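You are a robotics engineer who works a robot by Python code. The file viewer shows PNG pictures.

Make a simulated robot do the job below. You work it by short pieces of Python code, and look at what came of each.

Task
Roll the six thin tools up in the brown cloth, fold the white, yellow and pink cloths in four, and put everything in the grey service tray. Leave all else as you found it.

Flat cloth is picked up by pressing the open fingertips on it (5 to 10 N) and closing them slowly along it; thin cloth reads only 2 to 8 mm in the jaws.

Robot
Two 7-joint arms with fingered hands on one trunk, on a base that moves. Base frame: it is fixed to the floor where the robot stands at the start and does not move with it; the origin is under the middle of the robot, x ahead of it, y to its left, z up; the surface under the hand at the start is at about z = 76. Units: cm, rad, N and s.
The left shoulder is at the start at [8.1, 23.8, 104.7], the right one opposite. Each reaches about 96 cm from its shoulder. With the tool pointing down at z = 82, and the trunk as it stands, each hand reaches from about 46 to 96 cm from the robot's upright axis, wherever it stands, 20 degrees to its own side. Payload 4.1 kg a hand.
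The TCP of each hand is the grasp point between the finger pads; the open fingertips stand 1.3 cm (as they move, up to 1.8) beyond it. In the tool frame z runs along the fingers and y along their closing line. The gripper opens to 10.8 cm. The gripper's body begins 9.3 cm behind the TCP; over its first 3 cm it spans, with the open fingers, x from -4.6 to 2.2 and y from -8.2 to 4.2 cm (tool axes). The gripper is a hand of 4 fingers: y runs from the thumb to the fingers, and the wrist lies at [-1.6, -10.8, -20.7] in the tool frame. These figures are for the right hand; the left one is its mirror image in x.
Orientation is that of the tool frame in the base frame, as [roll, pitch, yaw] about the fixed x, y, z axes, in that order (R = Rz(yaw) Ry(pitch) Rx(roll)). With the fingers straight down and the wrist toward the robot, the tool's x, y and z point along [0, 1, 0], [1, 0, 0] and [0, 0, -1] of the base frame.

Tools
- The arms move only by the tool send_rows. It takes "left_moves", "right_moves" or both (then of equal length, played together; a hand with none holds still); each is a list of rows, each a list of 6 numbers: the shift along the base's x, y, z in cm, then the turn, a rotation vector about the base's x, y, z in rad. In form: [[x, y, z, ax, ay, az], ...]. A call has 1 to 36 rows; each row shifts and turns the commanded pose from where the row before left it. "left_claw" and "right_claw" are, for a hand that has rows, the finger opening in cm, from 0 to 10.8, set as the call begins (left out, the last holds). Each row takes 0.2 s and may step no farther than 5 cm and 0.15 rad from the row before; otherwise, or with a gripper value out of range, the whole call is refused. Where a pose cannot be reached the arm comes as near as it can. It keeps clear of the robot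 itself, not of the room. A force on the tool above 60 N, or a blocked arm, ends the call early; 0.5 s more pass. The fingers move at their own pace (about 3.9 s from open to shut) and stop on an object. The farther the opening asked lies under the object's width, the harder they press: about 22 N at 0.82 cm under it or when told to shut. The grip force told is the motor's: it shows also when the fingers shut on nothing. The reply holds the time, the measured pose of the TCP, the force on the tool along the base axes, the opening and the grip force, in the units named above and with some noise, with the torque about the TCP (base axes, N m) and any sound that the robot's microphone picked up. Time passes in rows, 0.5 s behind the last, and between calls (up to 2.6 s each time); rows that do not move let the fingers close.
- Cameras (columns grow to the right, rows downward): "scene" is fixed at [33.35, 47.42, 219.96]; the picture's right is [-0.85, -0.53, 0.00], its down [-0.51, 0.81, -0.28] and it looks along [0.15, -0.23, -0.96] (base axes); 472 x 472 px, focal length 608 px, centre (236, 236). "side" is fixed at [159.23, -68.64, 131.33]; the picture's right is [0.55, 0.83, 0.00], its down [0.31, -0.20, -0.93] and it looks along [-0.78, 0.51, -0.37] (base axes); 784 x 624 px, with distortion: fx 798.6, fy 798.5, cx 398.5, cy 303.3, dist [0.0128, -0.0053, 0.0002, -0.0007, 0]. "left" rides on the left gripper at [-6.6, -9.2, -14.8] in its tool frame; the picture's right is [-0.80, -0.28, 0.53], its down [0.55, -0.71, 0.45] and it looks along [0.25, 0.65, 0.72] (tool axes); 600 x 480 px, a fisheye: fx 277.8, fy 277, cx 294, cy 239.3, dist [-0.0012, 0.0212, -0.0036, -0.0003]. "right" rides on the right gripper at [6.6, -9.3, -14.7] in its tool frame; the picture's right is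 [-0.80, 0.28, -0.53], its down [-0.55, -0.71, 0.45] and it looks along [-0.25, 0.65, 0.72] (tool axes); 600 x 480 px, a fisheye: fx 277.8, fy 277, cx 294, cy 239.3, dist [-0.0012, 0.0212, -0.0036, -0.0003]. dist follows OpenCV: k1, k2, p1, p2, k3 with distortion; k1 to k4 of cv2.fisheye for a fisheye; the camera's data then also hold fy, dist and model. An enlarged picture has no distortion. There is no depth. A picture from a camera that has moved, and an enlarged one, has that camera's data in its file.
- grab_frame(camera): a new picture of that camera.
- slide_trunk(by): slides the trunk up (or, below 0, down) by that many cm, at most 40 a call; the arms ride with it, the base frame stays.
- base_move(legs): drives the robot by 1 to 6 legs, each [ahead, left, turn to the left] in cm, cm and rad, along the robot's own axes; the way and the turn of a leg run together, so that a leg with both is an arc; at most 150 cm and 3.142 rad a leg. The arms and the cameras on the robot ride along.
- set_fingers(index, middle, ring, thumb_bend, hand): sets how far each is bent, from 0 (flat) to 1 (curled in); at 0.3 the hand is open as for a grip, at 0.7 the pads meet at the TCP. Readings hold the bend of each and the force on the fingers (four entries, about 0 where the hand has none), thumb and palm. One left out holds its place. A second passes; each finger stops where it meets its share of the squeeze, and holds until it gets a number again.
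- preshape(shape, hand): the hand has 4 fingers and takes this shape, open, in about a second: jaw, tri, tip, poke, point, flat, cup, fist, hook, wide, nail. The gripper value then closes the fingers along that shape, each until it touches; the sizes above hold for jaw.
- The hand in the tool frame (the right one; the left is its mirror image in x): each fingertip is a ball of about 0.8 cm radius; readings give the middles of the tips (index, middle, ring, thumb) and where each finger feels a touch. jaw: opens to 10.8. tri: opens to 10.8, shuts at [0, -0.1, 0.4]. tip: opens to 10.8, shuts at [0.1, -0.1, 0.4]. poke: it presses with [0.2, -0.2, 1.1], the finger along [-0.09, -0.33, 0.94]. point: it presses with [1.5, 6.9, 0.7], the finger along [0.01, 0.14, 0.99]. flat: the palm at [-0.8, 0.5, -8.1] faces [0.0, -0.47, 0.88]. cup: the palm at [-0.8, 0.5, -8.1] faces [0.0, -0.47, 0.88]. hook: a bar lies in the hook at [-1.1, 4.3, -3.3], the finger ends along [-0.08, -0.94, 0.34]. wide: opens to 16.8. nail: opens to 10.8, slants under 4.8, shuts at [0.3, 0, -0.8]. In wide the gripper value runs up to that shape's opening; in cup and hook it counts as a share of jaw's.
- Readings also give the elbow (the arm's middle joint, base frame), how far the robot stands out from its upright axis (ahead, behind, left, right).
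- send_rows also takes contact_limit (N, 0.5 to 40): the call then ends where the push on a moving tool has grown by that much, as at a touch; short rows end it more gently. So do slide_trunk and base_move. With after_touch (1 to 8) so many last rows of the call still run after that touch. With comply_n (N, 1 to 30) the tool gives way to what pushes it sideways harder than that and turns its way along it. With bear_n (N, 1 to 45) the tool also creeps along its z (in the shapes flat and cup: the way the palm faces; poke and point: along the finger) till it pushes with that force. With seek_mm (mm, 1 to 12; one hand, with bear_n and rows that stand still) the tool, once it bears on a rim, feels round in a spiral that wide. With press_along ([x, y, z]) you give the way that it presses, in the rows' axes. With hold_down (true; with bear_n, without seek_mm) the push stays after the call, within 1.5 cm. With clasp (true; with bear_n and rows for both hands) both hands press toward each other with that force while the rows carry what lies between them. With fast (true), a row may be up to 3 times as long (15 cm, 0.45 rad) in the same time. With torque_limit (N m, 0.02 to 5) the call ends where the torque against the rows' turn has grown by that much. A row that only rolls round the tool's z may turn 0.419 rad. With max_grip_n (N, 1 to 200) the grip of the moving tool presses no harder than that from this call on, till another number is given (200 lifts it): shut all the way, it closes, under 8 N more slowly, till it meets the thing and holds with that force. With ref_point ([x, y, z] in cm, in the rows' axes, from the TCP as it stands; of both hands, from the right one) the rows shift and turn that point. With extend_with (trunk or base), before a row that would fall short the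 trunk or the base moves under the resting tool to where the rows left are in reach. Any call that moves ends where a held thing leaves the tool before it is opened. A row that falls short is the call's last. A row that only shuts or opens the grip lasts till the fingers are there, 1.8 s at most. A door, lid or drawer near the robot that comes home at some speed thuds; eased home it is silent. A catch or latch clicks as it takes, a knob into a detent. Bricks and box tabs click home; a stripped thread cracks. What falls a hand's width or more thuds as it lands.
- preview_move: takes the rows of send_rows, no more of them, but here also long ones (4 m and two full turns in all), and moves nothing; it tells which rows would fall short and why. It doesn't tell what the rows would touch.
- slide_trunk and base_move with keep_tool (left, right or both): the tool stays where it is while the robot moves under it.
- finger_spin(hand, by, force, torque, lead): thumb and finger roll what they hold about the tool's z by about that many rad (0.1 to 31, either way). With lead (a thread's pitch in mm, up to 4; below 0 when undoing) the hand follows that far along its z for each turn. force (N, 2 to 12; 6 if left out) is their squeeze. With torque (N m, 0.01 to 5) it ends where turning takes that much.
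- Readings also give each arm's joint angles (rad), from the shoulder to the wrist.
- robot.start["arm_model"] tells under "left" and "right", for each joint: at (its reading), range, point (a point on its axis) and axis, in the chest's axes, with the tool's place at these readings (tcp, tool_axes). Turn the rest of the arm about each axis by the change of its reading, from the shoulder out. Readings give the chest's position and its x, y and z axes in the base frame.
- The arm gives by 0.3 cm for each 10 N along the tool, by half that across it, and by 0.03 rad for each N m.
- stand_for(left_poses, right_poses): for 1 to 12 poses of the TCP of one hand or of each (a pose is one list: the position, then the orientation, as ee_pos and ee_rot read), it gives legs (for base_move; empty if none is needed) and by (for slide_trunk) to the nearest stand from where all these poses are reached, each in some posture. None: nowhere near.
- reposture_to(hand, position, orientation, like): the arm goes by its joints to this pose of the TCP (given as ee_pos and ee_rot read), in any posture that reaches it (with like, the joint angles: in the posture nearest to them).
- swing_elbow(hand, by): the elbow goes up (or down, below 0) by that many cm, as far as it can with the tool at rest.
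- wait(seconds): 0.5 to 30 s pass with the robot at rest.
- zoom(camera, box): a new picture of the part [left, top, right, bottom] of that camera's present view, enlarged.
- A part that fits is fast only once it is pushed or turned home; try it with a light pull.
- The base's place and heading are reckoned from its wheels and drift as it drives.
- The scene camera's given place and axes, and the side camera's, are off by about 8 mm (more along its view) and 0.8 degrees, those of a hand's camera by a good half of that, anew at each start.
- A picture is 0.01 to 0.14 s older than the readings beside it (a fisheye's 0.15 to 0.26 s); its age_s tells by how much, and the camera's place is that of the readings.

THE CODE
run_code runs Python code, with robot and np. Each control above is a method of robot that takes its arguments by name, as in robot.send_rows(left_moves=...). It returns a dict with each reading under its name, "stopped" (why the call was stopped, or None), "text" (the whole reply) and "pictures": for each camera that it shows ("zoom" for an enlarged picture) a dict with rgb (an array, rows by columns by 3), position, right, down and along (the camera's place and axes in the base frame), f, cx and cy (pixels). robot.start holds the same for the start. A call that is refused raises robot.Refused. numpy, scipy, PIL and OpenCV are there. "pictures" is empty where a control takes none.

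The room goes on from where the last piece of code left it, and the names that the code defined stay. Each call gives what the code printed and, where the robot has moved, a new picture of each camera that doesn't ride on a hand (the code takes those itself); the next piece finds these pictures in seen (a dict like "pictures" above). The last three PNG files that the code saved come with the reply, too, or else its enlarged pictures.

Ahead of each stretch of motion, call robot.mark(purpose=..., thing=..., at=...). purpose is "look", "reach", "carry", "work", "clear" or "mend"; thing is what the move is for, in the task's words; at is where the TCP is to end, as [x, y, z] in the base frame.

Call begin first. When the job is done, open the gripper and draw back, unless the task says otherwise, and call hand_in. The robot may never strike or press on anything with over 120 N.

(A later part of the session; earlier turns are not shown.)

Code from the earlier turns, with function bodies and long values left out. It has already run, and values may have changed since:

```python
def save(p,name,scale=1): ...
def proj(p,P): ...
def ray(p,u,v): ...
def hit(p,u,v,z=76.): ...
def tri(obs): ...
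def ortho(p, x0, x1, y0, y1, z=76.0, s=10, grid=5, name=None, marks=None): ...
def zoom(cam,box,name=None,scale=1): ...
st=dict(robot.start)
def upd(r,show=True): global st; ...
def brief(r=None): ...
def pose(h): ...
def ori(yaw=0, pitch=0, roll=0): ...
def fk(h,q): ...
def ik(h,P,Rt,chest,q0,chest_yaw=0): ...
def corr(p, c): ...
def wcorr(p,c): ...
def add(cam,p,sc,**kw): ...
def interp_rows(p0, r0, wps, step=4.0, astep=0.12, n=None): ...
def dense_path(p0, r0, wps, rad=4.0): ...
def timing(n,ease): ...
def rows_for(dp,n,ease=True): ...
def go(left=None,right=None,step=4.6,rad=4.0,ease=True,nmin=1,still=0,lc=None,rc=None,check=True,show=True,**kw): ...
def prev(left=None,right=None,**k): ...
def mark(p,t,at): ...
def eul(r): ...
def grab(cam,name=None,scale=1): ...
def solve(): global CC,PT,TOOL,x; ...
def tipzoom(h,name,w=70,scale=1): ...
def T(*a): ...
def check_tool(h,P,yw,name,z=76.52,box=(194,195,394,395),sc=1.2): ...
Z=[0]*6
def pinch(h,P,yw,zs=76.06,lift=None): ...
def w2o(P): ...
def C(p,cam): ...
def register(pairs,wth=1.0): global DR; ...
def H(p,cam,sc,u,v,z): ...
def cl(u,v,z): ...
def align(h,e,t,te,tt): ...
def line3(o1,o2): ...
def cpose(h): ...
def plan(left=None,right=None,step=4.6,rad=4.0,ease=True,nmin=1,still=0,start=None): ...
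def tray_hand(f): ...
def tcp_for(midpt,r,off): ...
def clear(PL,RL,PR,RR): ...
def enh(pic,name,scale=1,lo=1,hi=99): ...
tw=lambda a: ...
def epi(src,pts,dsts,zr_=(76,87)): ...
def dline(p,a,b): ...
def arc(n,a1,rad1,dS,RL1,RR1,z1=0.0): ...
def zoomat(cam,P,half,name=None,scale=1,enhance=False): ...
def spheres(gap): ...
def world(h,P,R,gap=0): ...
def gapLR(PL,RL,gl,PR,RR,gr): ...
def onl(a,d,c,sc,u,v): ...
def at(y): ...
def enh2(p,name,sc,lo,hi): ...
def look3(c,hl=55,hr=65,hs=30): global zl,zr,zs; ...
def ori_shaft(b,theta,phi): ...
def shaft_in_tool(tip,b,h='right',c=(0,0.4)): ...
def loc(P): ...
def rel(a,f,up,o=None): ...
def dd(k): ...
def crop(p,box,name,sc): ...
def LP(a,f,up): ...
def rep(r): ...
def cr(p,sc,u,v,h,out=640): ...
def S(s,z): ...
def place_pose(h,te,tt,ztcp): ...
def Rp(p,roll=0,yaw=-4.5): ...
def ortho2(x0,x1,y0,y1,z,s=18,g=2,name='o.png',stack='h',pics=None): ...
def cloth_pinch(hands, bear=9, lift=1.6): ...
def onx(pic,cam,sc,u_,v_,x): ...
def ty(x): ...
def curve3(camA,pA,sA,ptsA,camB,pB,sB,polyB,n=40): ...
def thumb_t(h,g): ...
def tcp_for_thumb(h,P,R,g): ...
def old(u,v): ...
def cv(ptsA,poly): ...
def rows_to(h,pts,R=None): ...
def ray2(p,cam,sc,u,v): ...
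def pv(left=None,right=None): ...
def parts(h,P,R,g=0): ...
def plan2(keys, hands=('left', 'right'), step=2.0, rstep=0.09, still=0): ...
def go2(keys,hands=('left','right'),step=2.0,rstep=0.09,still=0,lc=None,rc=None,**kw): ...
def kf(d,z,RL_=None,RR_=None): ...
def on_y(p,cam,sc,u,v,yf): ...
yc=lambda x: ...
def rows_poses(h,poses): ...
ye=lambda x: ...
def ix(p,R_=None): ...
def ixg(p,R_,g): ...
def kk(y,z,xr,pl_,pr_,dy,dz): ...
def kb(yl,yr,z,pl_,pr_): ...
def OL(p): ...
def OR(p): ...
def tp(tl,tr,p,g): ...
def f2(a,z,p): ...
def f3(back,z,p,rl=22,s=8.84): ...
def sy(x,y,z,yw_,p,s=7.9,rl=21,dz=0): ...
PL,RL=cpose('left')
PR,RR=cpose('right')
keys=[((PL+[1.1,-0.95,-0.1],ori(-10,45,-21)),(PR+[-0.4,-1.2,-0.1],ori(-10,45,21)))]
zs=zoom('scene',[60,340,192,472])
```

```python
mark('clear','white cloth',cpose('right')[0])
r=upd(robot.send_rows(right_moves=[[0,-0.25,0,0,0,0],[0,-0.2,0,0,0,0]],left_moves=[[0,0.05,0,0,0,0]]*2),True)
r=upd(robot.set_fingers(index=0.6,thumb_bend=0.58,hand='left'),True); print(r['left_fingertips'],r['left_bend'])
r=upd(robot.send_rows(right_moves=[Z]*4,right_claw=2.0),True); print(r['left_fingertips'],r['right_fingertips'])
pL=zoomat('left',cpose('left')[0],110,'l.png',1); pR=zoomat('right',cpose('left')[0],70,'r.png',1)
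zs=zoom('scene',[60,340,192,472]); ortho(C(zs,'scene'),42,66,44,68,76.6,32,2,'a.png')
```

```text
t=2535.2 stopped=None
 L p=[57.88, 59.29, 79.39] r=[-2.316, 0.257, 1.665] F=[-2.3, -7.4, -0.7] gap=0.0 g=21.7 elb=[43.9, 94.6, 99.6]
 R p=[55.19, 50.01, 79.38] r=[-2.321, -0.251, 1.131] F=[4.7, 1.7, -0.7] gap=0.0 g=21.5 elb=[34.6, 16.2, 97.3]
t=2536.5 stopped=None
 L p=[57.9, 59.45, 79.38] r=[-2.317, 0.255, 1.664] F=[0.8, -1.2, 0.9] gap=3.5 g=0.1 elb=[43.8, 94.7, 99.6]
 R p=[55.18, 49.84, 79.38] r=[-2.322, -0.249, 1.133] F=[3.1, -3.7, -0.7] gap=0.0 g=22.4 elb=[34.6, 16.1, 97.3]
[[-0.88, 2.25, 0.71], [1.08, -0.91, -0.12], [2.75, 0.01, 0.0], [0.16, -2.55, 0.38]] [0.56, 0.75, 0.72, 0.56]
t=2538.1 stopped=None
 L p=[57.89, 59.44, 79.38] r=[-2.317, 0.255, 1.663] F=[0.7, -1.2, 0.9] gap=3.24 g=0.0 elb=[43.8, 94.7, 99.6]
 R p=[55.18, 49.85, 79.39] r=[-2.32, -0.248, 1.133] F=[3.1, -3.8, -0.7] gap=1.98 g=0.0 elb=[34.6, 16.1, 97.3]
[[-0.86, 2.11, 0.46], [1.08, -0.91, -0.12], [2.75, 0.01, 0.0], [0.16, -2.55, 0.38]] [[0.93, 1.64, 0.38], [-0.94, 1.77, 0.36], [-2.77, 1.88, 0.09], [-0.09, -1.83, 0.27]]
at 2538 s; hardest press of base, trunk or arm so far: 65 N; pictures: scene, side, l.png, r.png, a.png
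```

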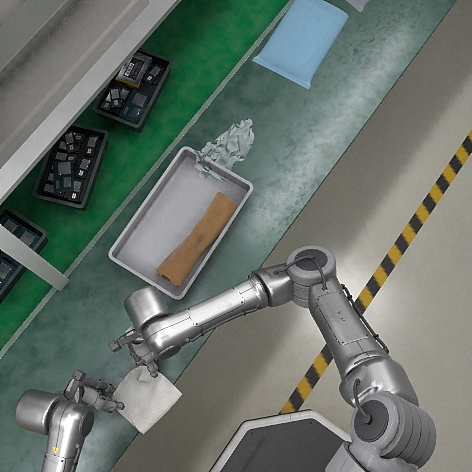

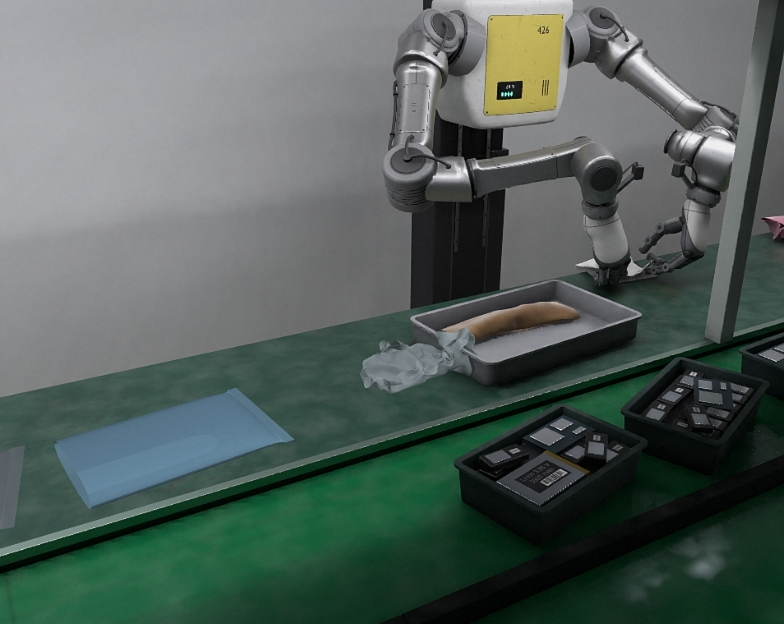

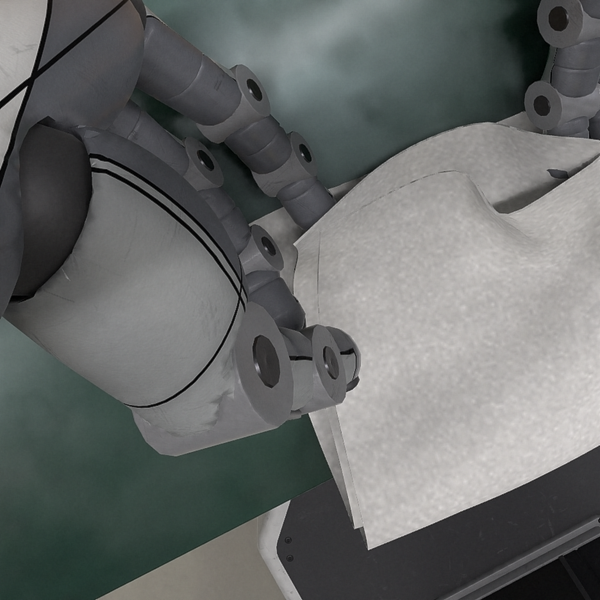

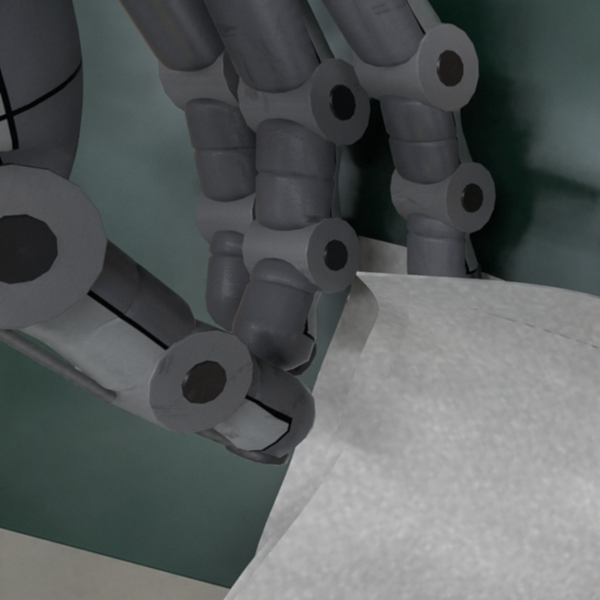

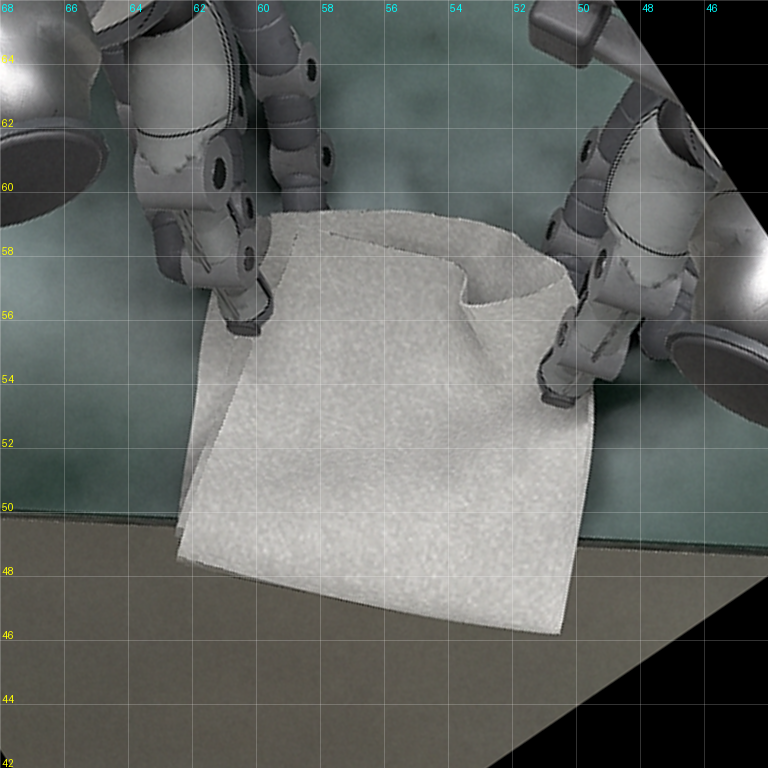

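```python
PL,RL=cpose('left'); PR,RR=cpose('right')
keys=[((PL+[0.2,2.0,0.05],RL),(PR+[1.6,-0.5,0.1],RR)),((PL+[0.8,4.8,0.5],RL),(PR+[3.4,-1.8,0.5],RR)),((PL+[0.8,7.5,2.5],RL),(PR+[3.8,-4,2.5],ori(-10,38,21)))]
mark('clear','white cloth',keys[-1][0][0])
r=go2(keys,step=1.0,still=1)
pL=grab('left','l.png',2); pR=grab('right','r.png',2)
zs=zoom('scene',[60,340,192,472]); ortho(C(zs,'scene'),42,66,44,68,76.6,32,2,'a.png')
```

```text
t=2540.6 stopped=None
 L p=[58.73, 66.97, 81.85] r=[-2.317, 0.255, 1.664] F=[-0.4, -1.9, -0.6] gap=3.24 g=0.1 elb=[42.4, 100.3, 101.4]
 R p=[59.0, 45.86, 81.95] r=[-2.449, -0.293, 1.163] F=[3.1, -2.9, -0.6] gap=1.98 g=0.1 elb=[34.3, 13.8, 99.3]
at 2541 s; hardest press of base, trunk or arm so far: 65 N; pictures: scene, side, l.png, r.png, a.png
```

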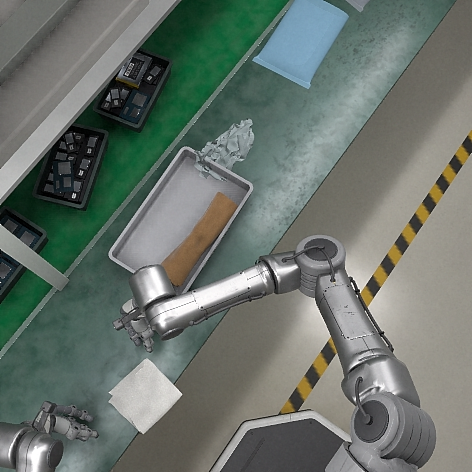

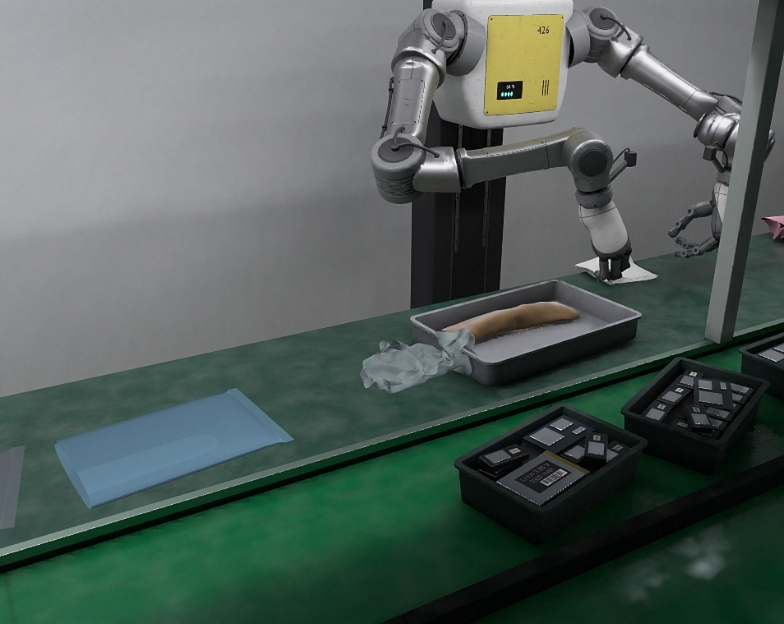

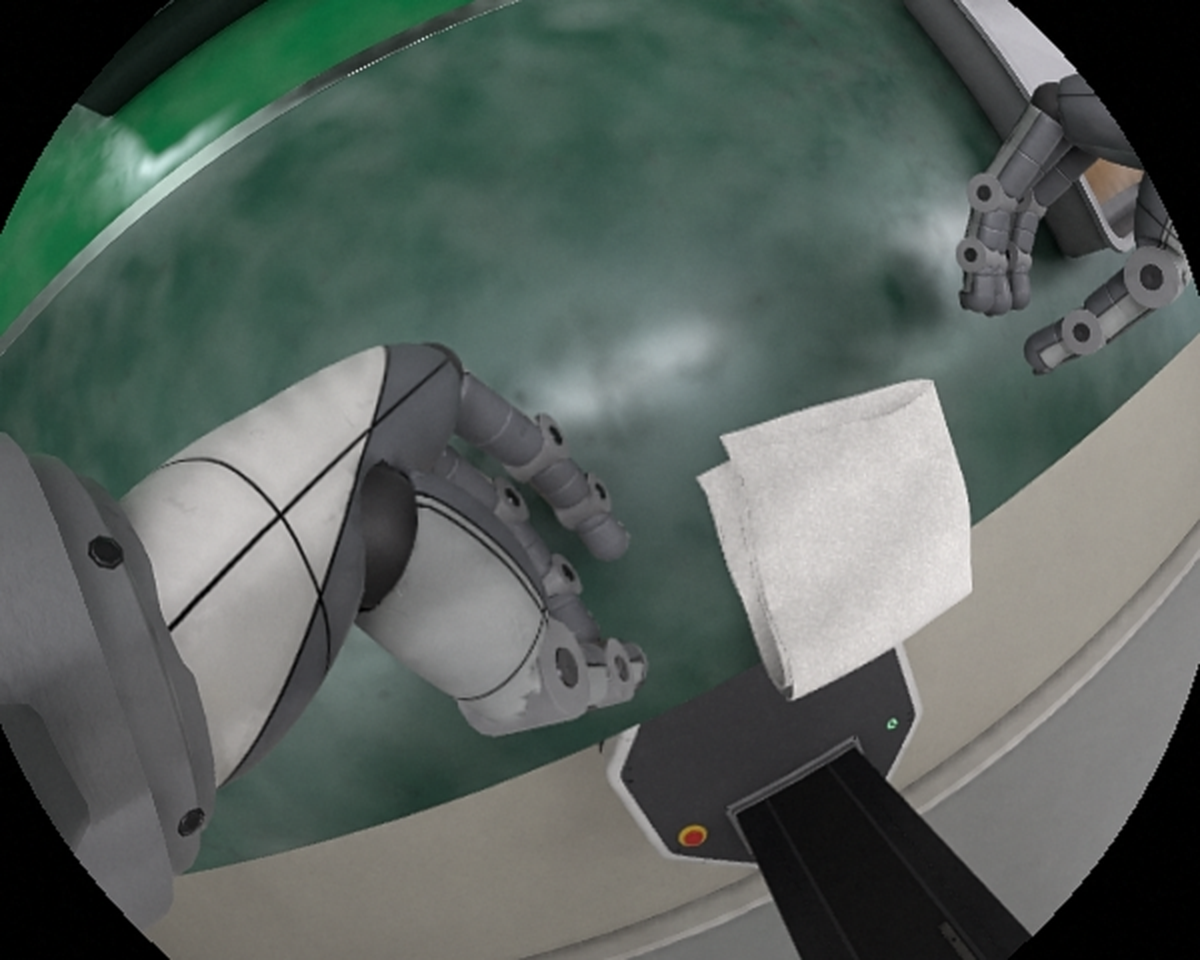

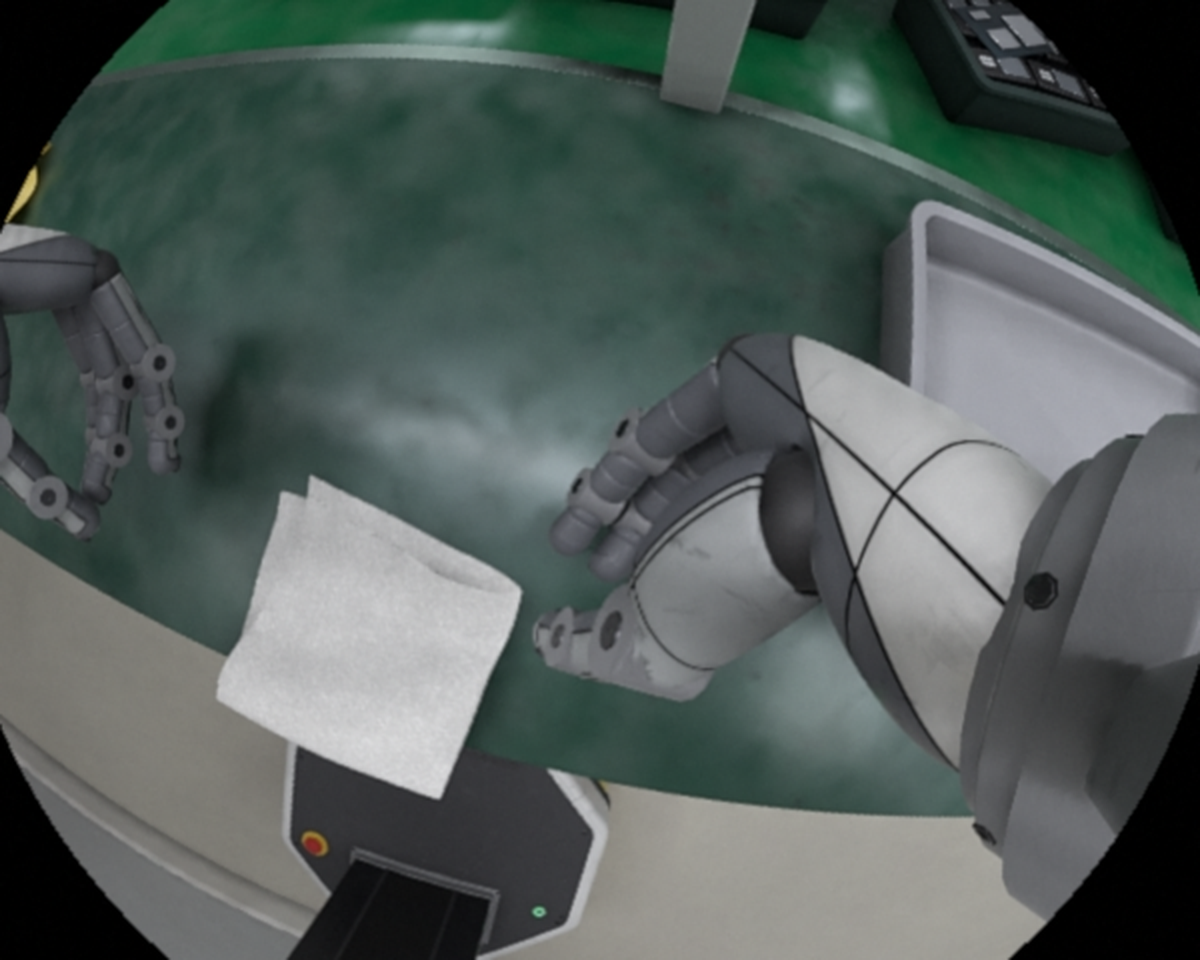

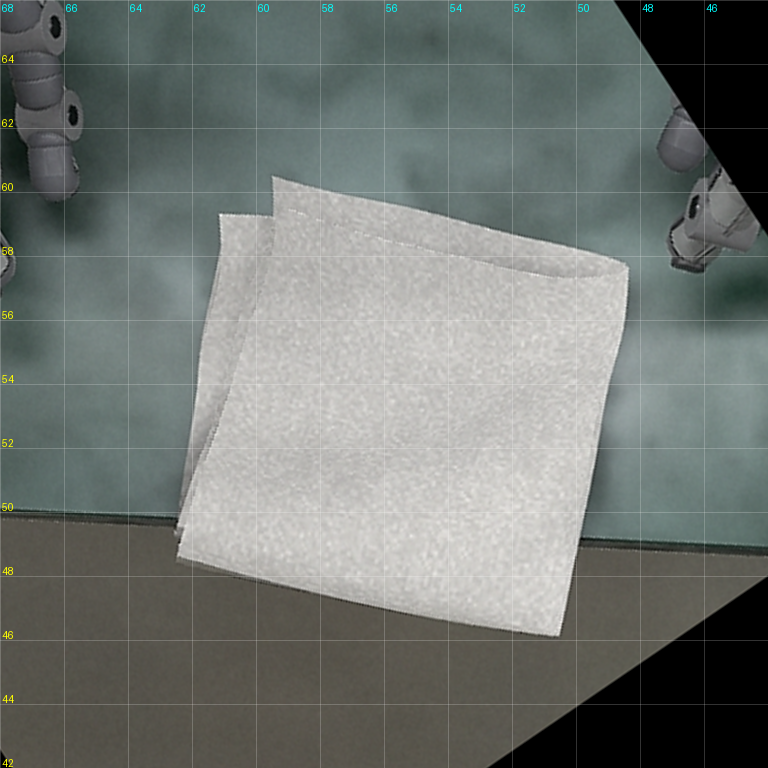

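```python
zs=zoom('scene',[90,130,270,310]); ortho(C(zs,'scene'),54,84,-4,38,77,22,2,'t.png')
Rp=ori(-11,-65,0)
th=np.array([48.0,56.5,74.2]); P1=tcp_for_thumb('right',th,Rp,5); print(P1)
kL=[([57,74,87],ori(5,28,-12)),([56,82,91],ori(30,10,-4)),([56,87,92],ori(50,0,0)),([56,88,92],ori(55,0,0))]
kR=[([54,46,85.5],ori(-10,5,14)),([45.5,50,83],ori(-11,-40,5)),(P1+[-4.2,0.3,0.8],Rp),(P1,Rp)]
print(pv(kL,kR))
```

```text
[49.18712774 56.54467655 77.3906093 ]
every row is in reach
at 2541 s; hardest press of base, trunk or arm so far: 65 N; pictures: scene, side, t.png
```

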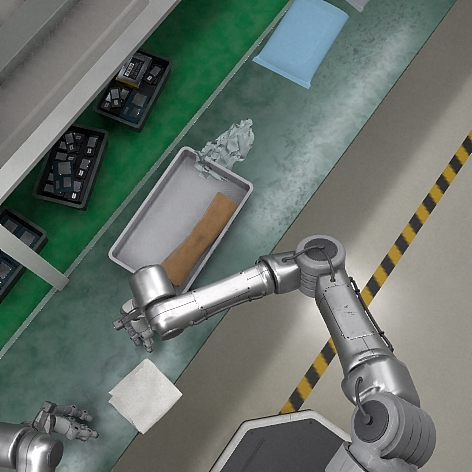

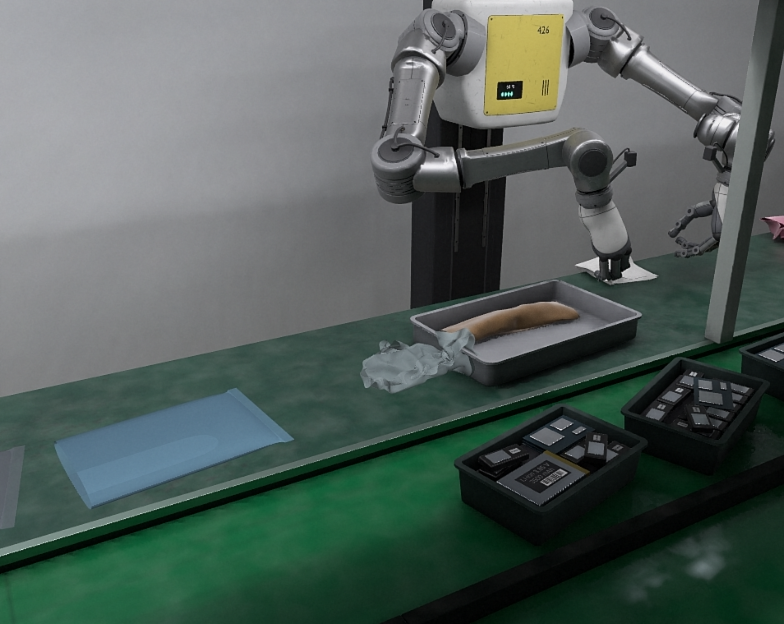

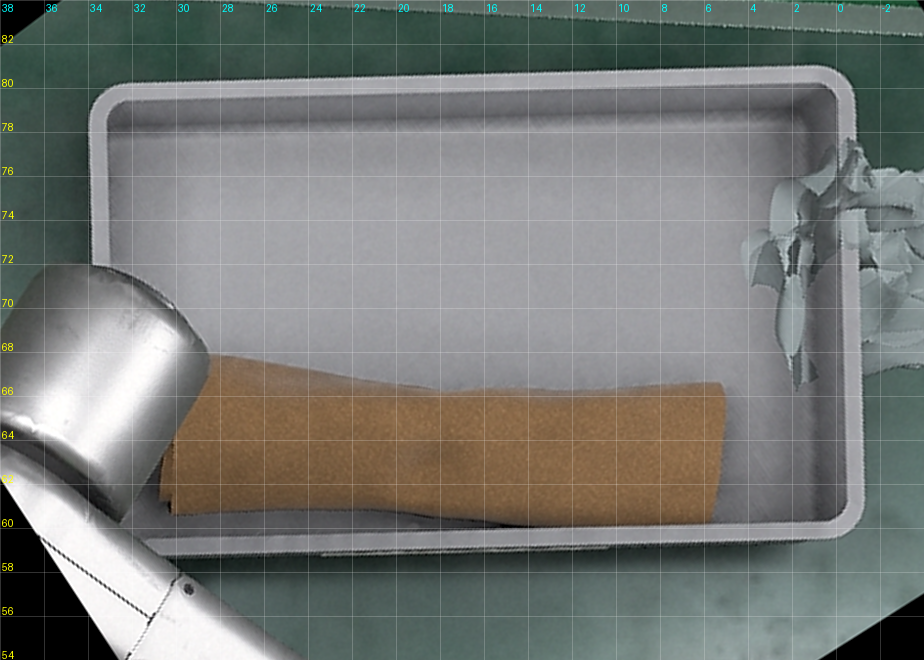

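```python
mark('reach','white cloth',P1)
r=go2(list(zip(kL,kR)),step=2.6,rstep=0.13,rc=5,lc=6,still=1)
pR=grab('right','r.png',2); pLa=grab('left','l.png',2)
zs_=zoomat('side',(50,56,78),35,'s.png',1)
```

```text
t=2544.8 stopped=None
 L p=[56.0, 88.09, 92.0] r=[3.138, 0.002, 2.525] F=[0.0, -1.9, 0.0] gap=5.86 g=0.0 elb=[37.6, 112.7, 113.5]
 R p=[49.19, 56.68, 77.38] r=[2.005, -0.001, 1.382] F=[-0.2, -1.2, -3.7] gap=4.64 g=0.1 elb=[20.8, 27.4, 83.6]
at 2545 s; hardest press of base, trunk or arm so far: 65 N; pictures: scene, side, r.png, l.png, s.png
```

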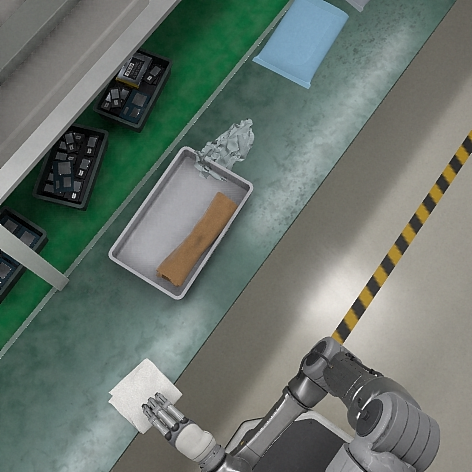

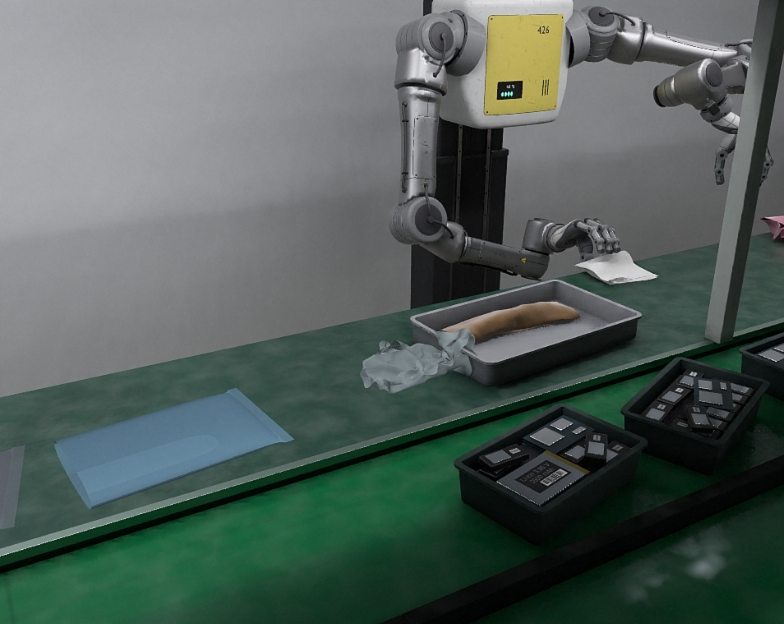

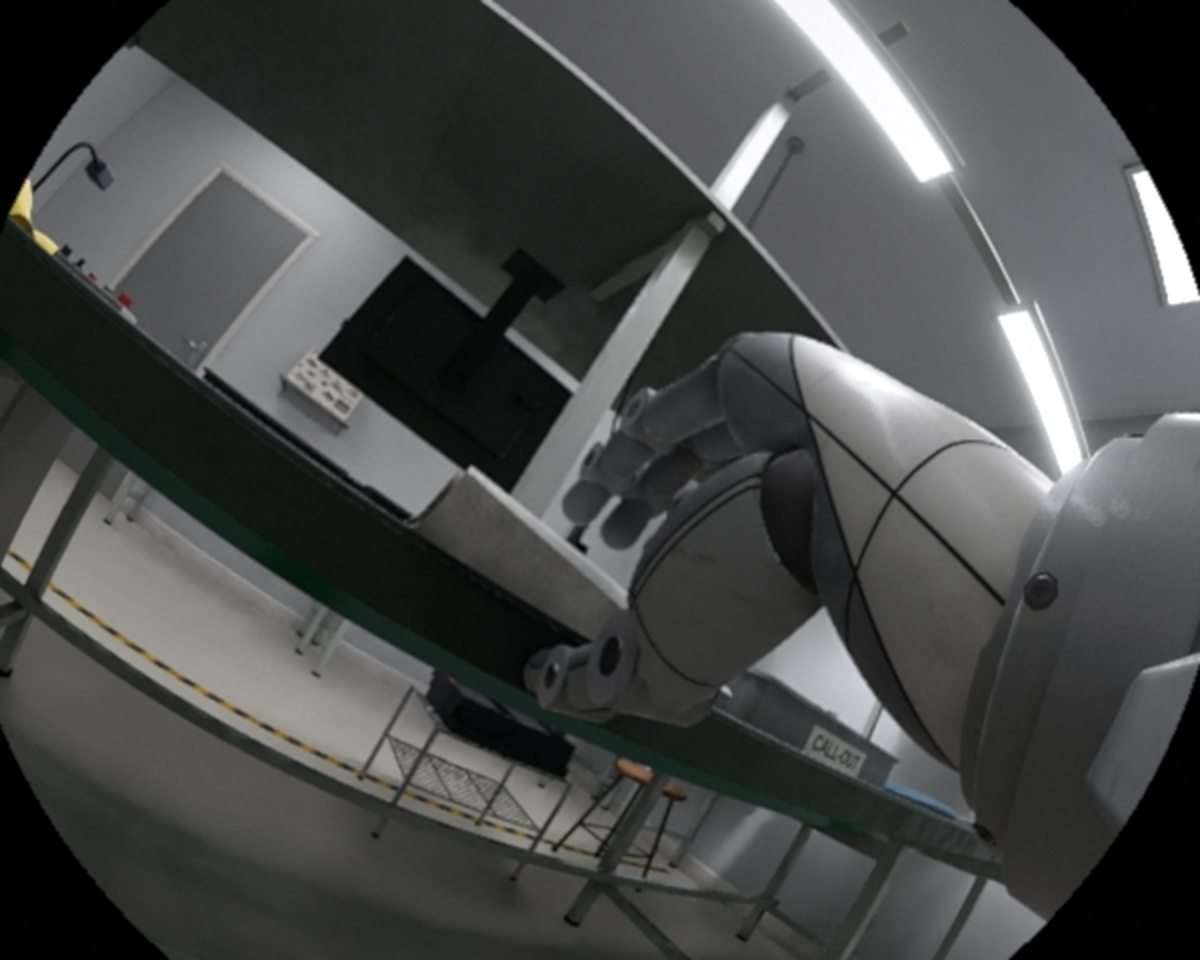

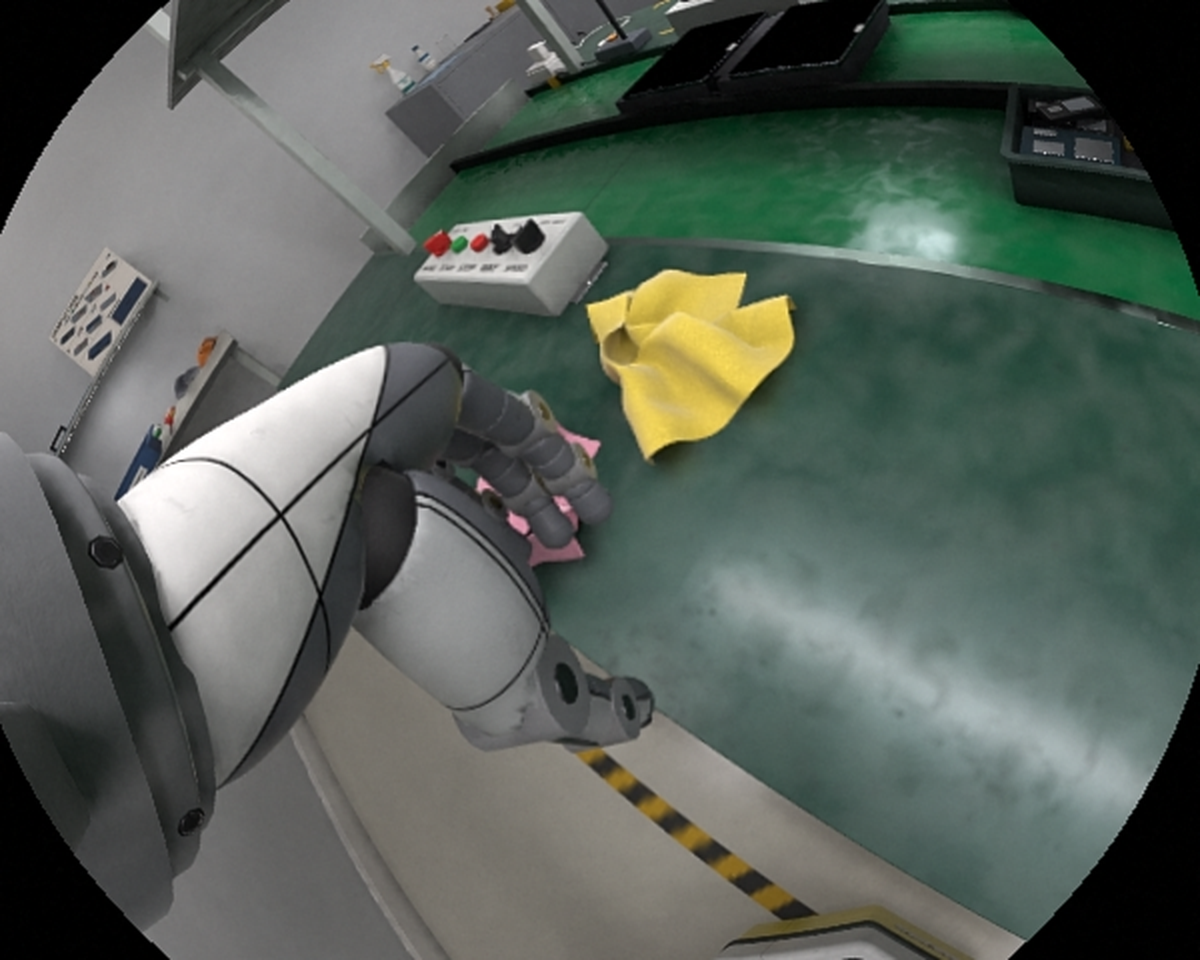

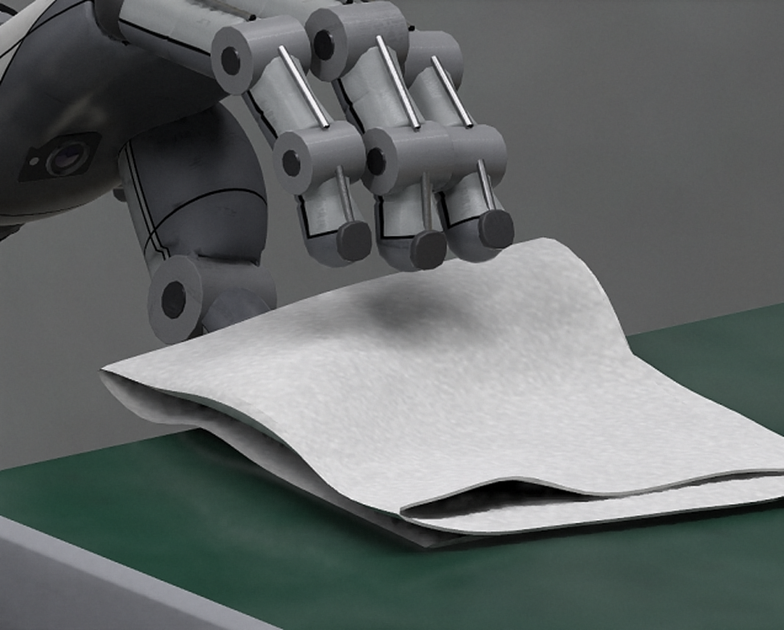

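```python
PR,RR=cpose('right')
mark('reach','white cloth',[49.7,56.5,78.6])
r=upd(robot.send_rows(right_moves=[[0,0,0.5,0,0,0],[0,0,0.6,0,0,0],[0.0,0,0.3,0,0,0]]),True)
r=upd(robot.send_rows(right_moves=[Z,Z,Z,[0.1,0,0,0,0,0],[0.15,0,0,0,0,0],[0.15,0,-0.05,0,0,0],[0.1,0,-0.05,0,0,0]]+[Z]*7,right_claw=0),True)
print(r['right_fingertips'])
pR=zoomat('right',cpose('right')[0],120,'r.png',1)
zs_=zoomat('side',(50,56,78),35,'s.png',1)
zy1=zoomat('left',(76,103,78),70,'l.png',1.5)
```

```text
t=2545.9 stopped=None
 L p=[56.0, 88.13, 91.99] r=[3.14, 0.002, 2.525] F=[-0.2, -1.6, -0.2] gap=5.86 g=0.0 elb=[37.6, 112.7, 113.5]
 R p=[49.21, 56.73, 78.8] r=[2.007, 0.0, 1.381] F=[0.4, -1.5, -4.4] gap=4.64 g=0.0 elb=[20.9, 27.2, 83.7]
t=2551.2 stopped=None
 L p=[56.0, 88.13, 91.99] r=[3.14, 0.002, 2.525] F=[-0.1, -1.7, -0.5] gap=5.86 g=0.1 elb=[37.6, 112.7, 113.5]
 R p=[49.67, 56.68, 78.69] r=[2.007, -0.001, 1.382] F=[-0.3, -1.5, -3.4] gap=0.0 g=22.1 elb=[21.1, 27.2, 83.8]
[[0.95, 0.24, 0.5], [-0.69, 0.65, 0.62], [-2.82, 0.06, 0.18], [0.04, -1.1, 0.53]]
at 2551 s; hardest press of base, trunk or arm so far: 65 N; pictures: scene, side, r.png, s.png, l.png
```

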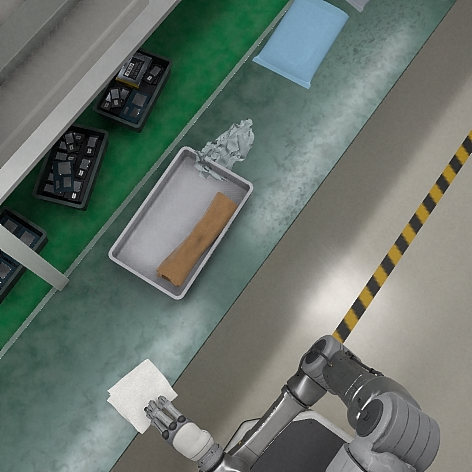

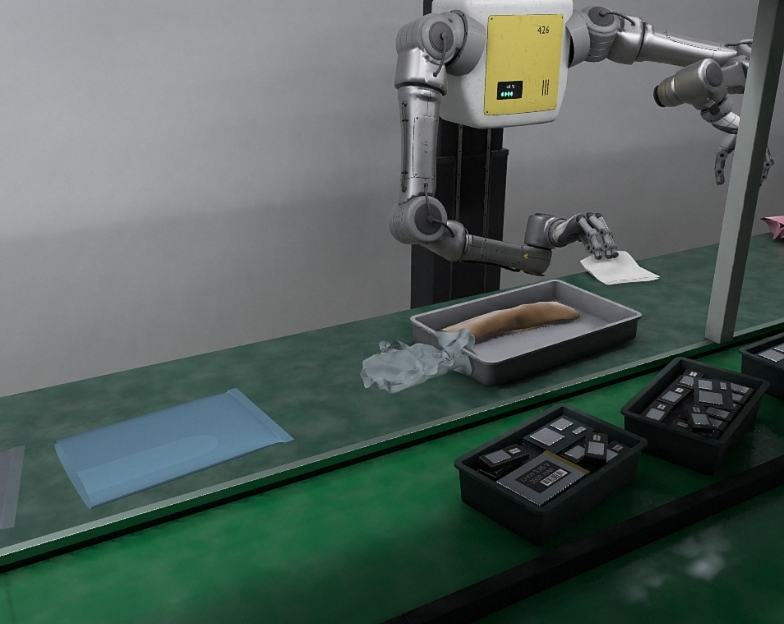

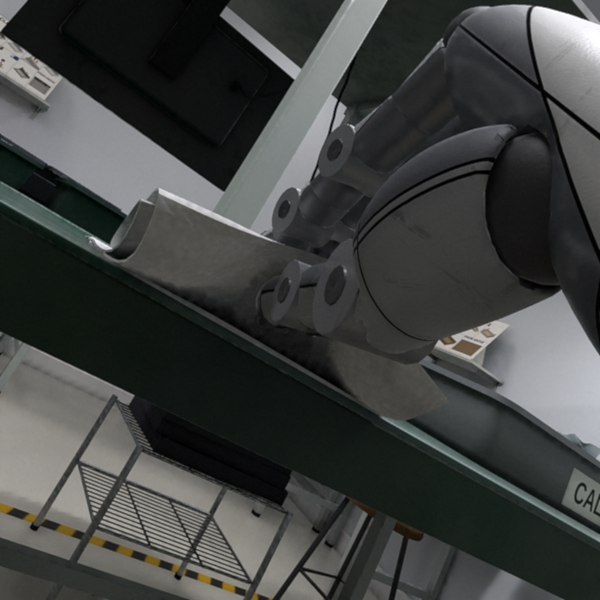

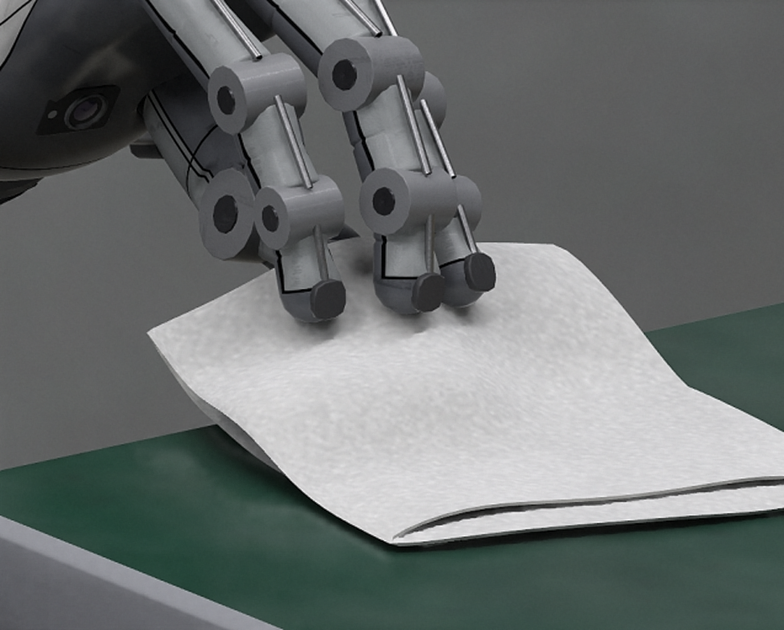

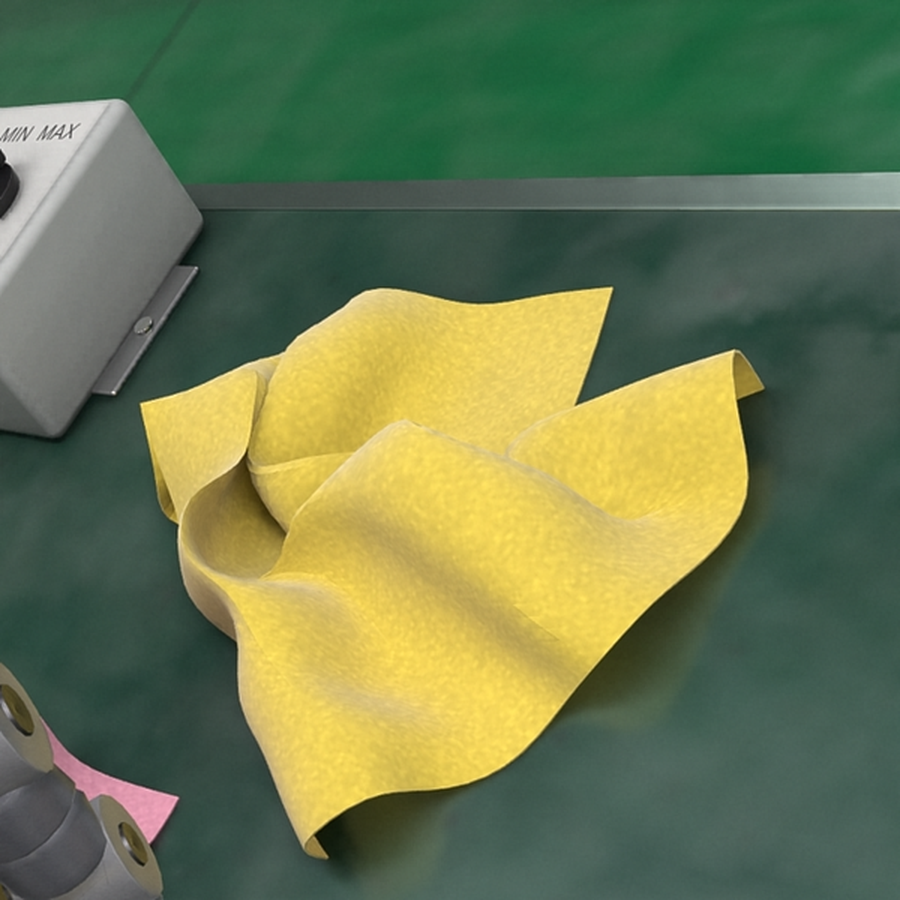

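```python
kR=[([51.5,56,86],ori(-8,-50,0)),([58,52,93],ori(20,-40,0)),([67.5,44,92],ori(65,-40,0)),([71.9,37,88],ori(91,-40,0)),([71.9,31,84.5],ori(91,-40,0)),([71.9,25,81],ori(91,-40,0)),([71.9,21.5,79.3],ori(91,-40,0)),([71.9,17,80],ori(91,-40,0))]
print(pv(None,kR))
print(st['right_elbow'],st.get('chest'),[k for k in st if not k.startswith(('left','right'))])
```

```text
right hand would fall short: row 5, 6, 7, 8 (row 5: the arm is stretched; short by 2.0 cm and 0.0 rad; no clear posture reaches the last pose from here; it does with the base 7.1 cm ahead and -7.1 to the left and the trunk moved by -15.0; with extend_with the robot looks for a place from which the rows are in reach)
right fingertips at the last pose, as now bent (base frame): [[70.9, 17.5, 79.8], [72.6, 17.9, 79.9], [74.7, 17.1, 80.0], [71.8, 16.4, 78.9]]
[21.1, 27.2, 83.8] None ['stopped', 'text', 't', 'trunk travel left (down, up)', 'robot x, y, heading', 'stands out', 'chest position', 'chest axes', 'pictures', 'arm_model', 'stopped in row 5 (right hand)', 'stopped in row 13 (right hand)', 'stopped in row 8 (left hand)', 'stopped in row 4 (left hand)', 'the right forearm leant on something, up to 66 N', 'hardest press of base, trunk or arm so far', 'stops so far', 'stopped in row 10 (right hand)', 'stopped in row 32 (left hand)', 'stopped in row 14 (left hand)', 'stopped in row 6 (right hand)', 'stopped in row 7 (left hand)', 'stopped in row 6 (left hand)', 'stopped in row 8 (right hand)', 'stopped in row 1 (right hand)', 'stopped in row 5 (left hand)', 'stopped in row 1 (left hand)']
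at 2551 s; hardest press of base, trunk or arm so far: 65 N; pictures: scene, side
```

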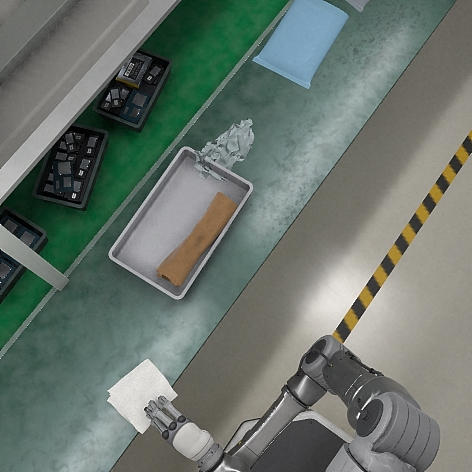

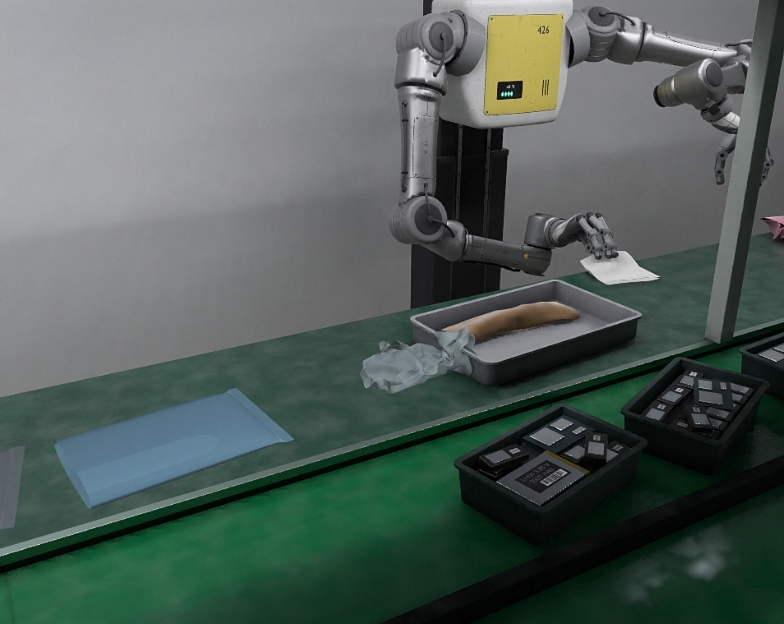

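```python
kR=[([52.5,55.8,85.5],ori(-9,-52,0)),([58,50,92],ori(-5,-42,0)),([68,36,93],ori(0,-40,0)),([74,25.8,90.5],ori(1.5,-40,0))]
print(pv(None,kR+[([69.3,25.7,80.6],ori(1.5,-40,0))]))
mark('carry','white cloth',[69.3,25.7,80.6])
r=go2([(k,) for k in kR],hands=('right',),step=2.2,still=2)
pR=grab('right','r.png',2)
zs_=zoomat('side',(74,26,84),70,'s.png',1)
zs=zoom('scene',[90,130,270,310]); ortho(C(zs,'scene'),54,84,-4,38,77,22,2,'t.png')
```

```text
every row is in reach
t=2558.2 stopped=None
 L p=[56.0, 88.02, 92.03] r=[3.138, 0.0, 2.525] F=[0.5, 0.1, 0.7] gap=5.86 g=0.0 elb=[37.6, 112.7, 113.5]
 R p=[74.0, 25.73, 90.51] r=[2.447, 0.001, 1.596] F=[-0.3, 0.4, -3.1] gap=0.0 g=22.2 elb=[23.8, 5.7, 100.4]
at 2558 s; hardest press of base, trunk or arm so far: 65 N; pictures: scene, side, r.png, s.png, t.png
```

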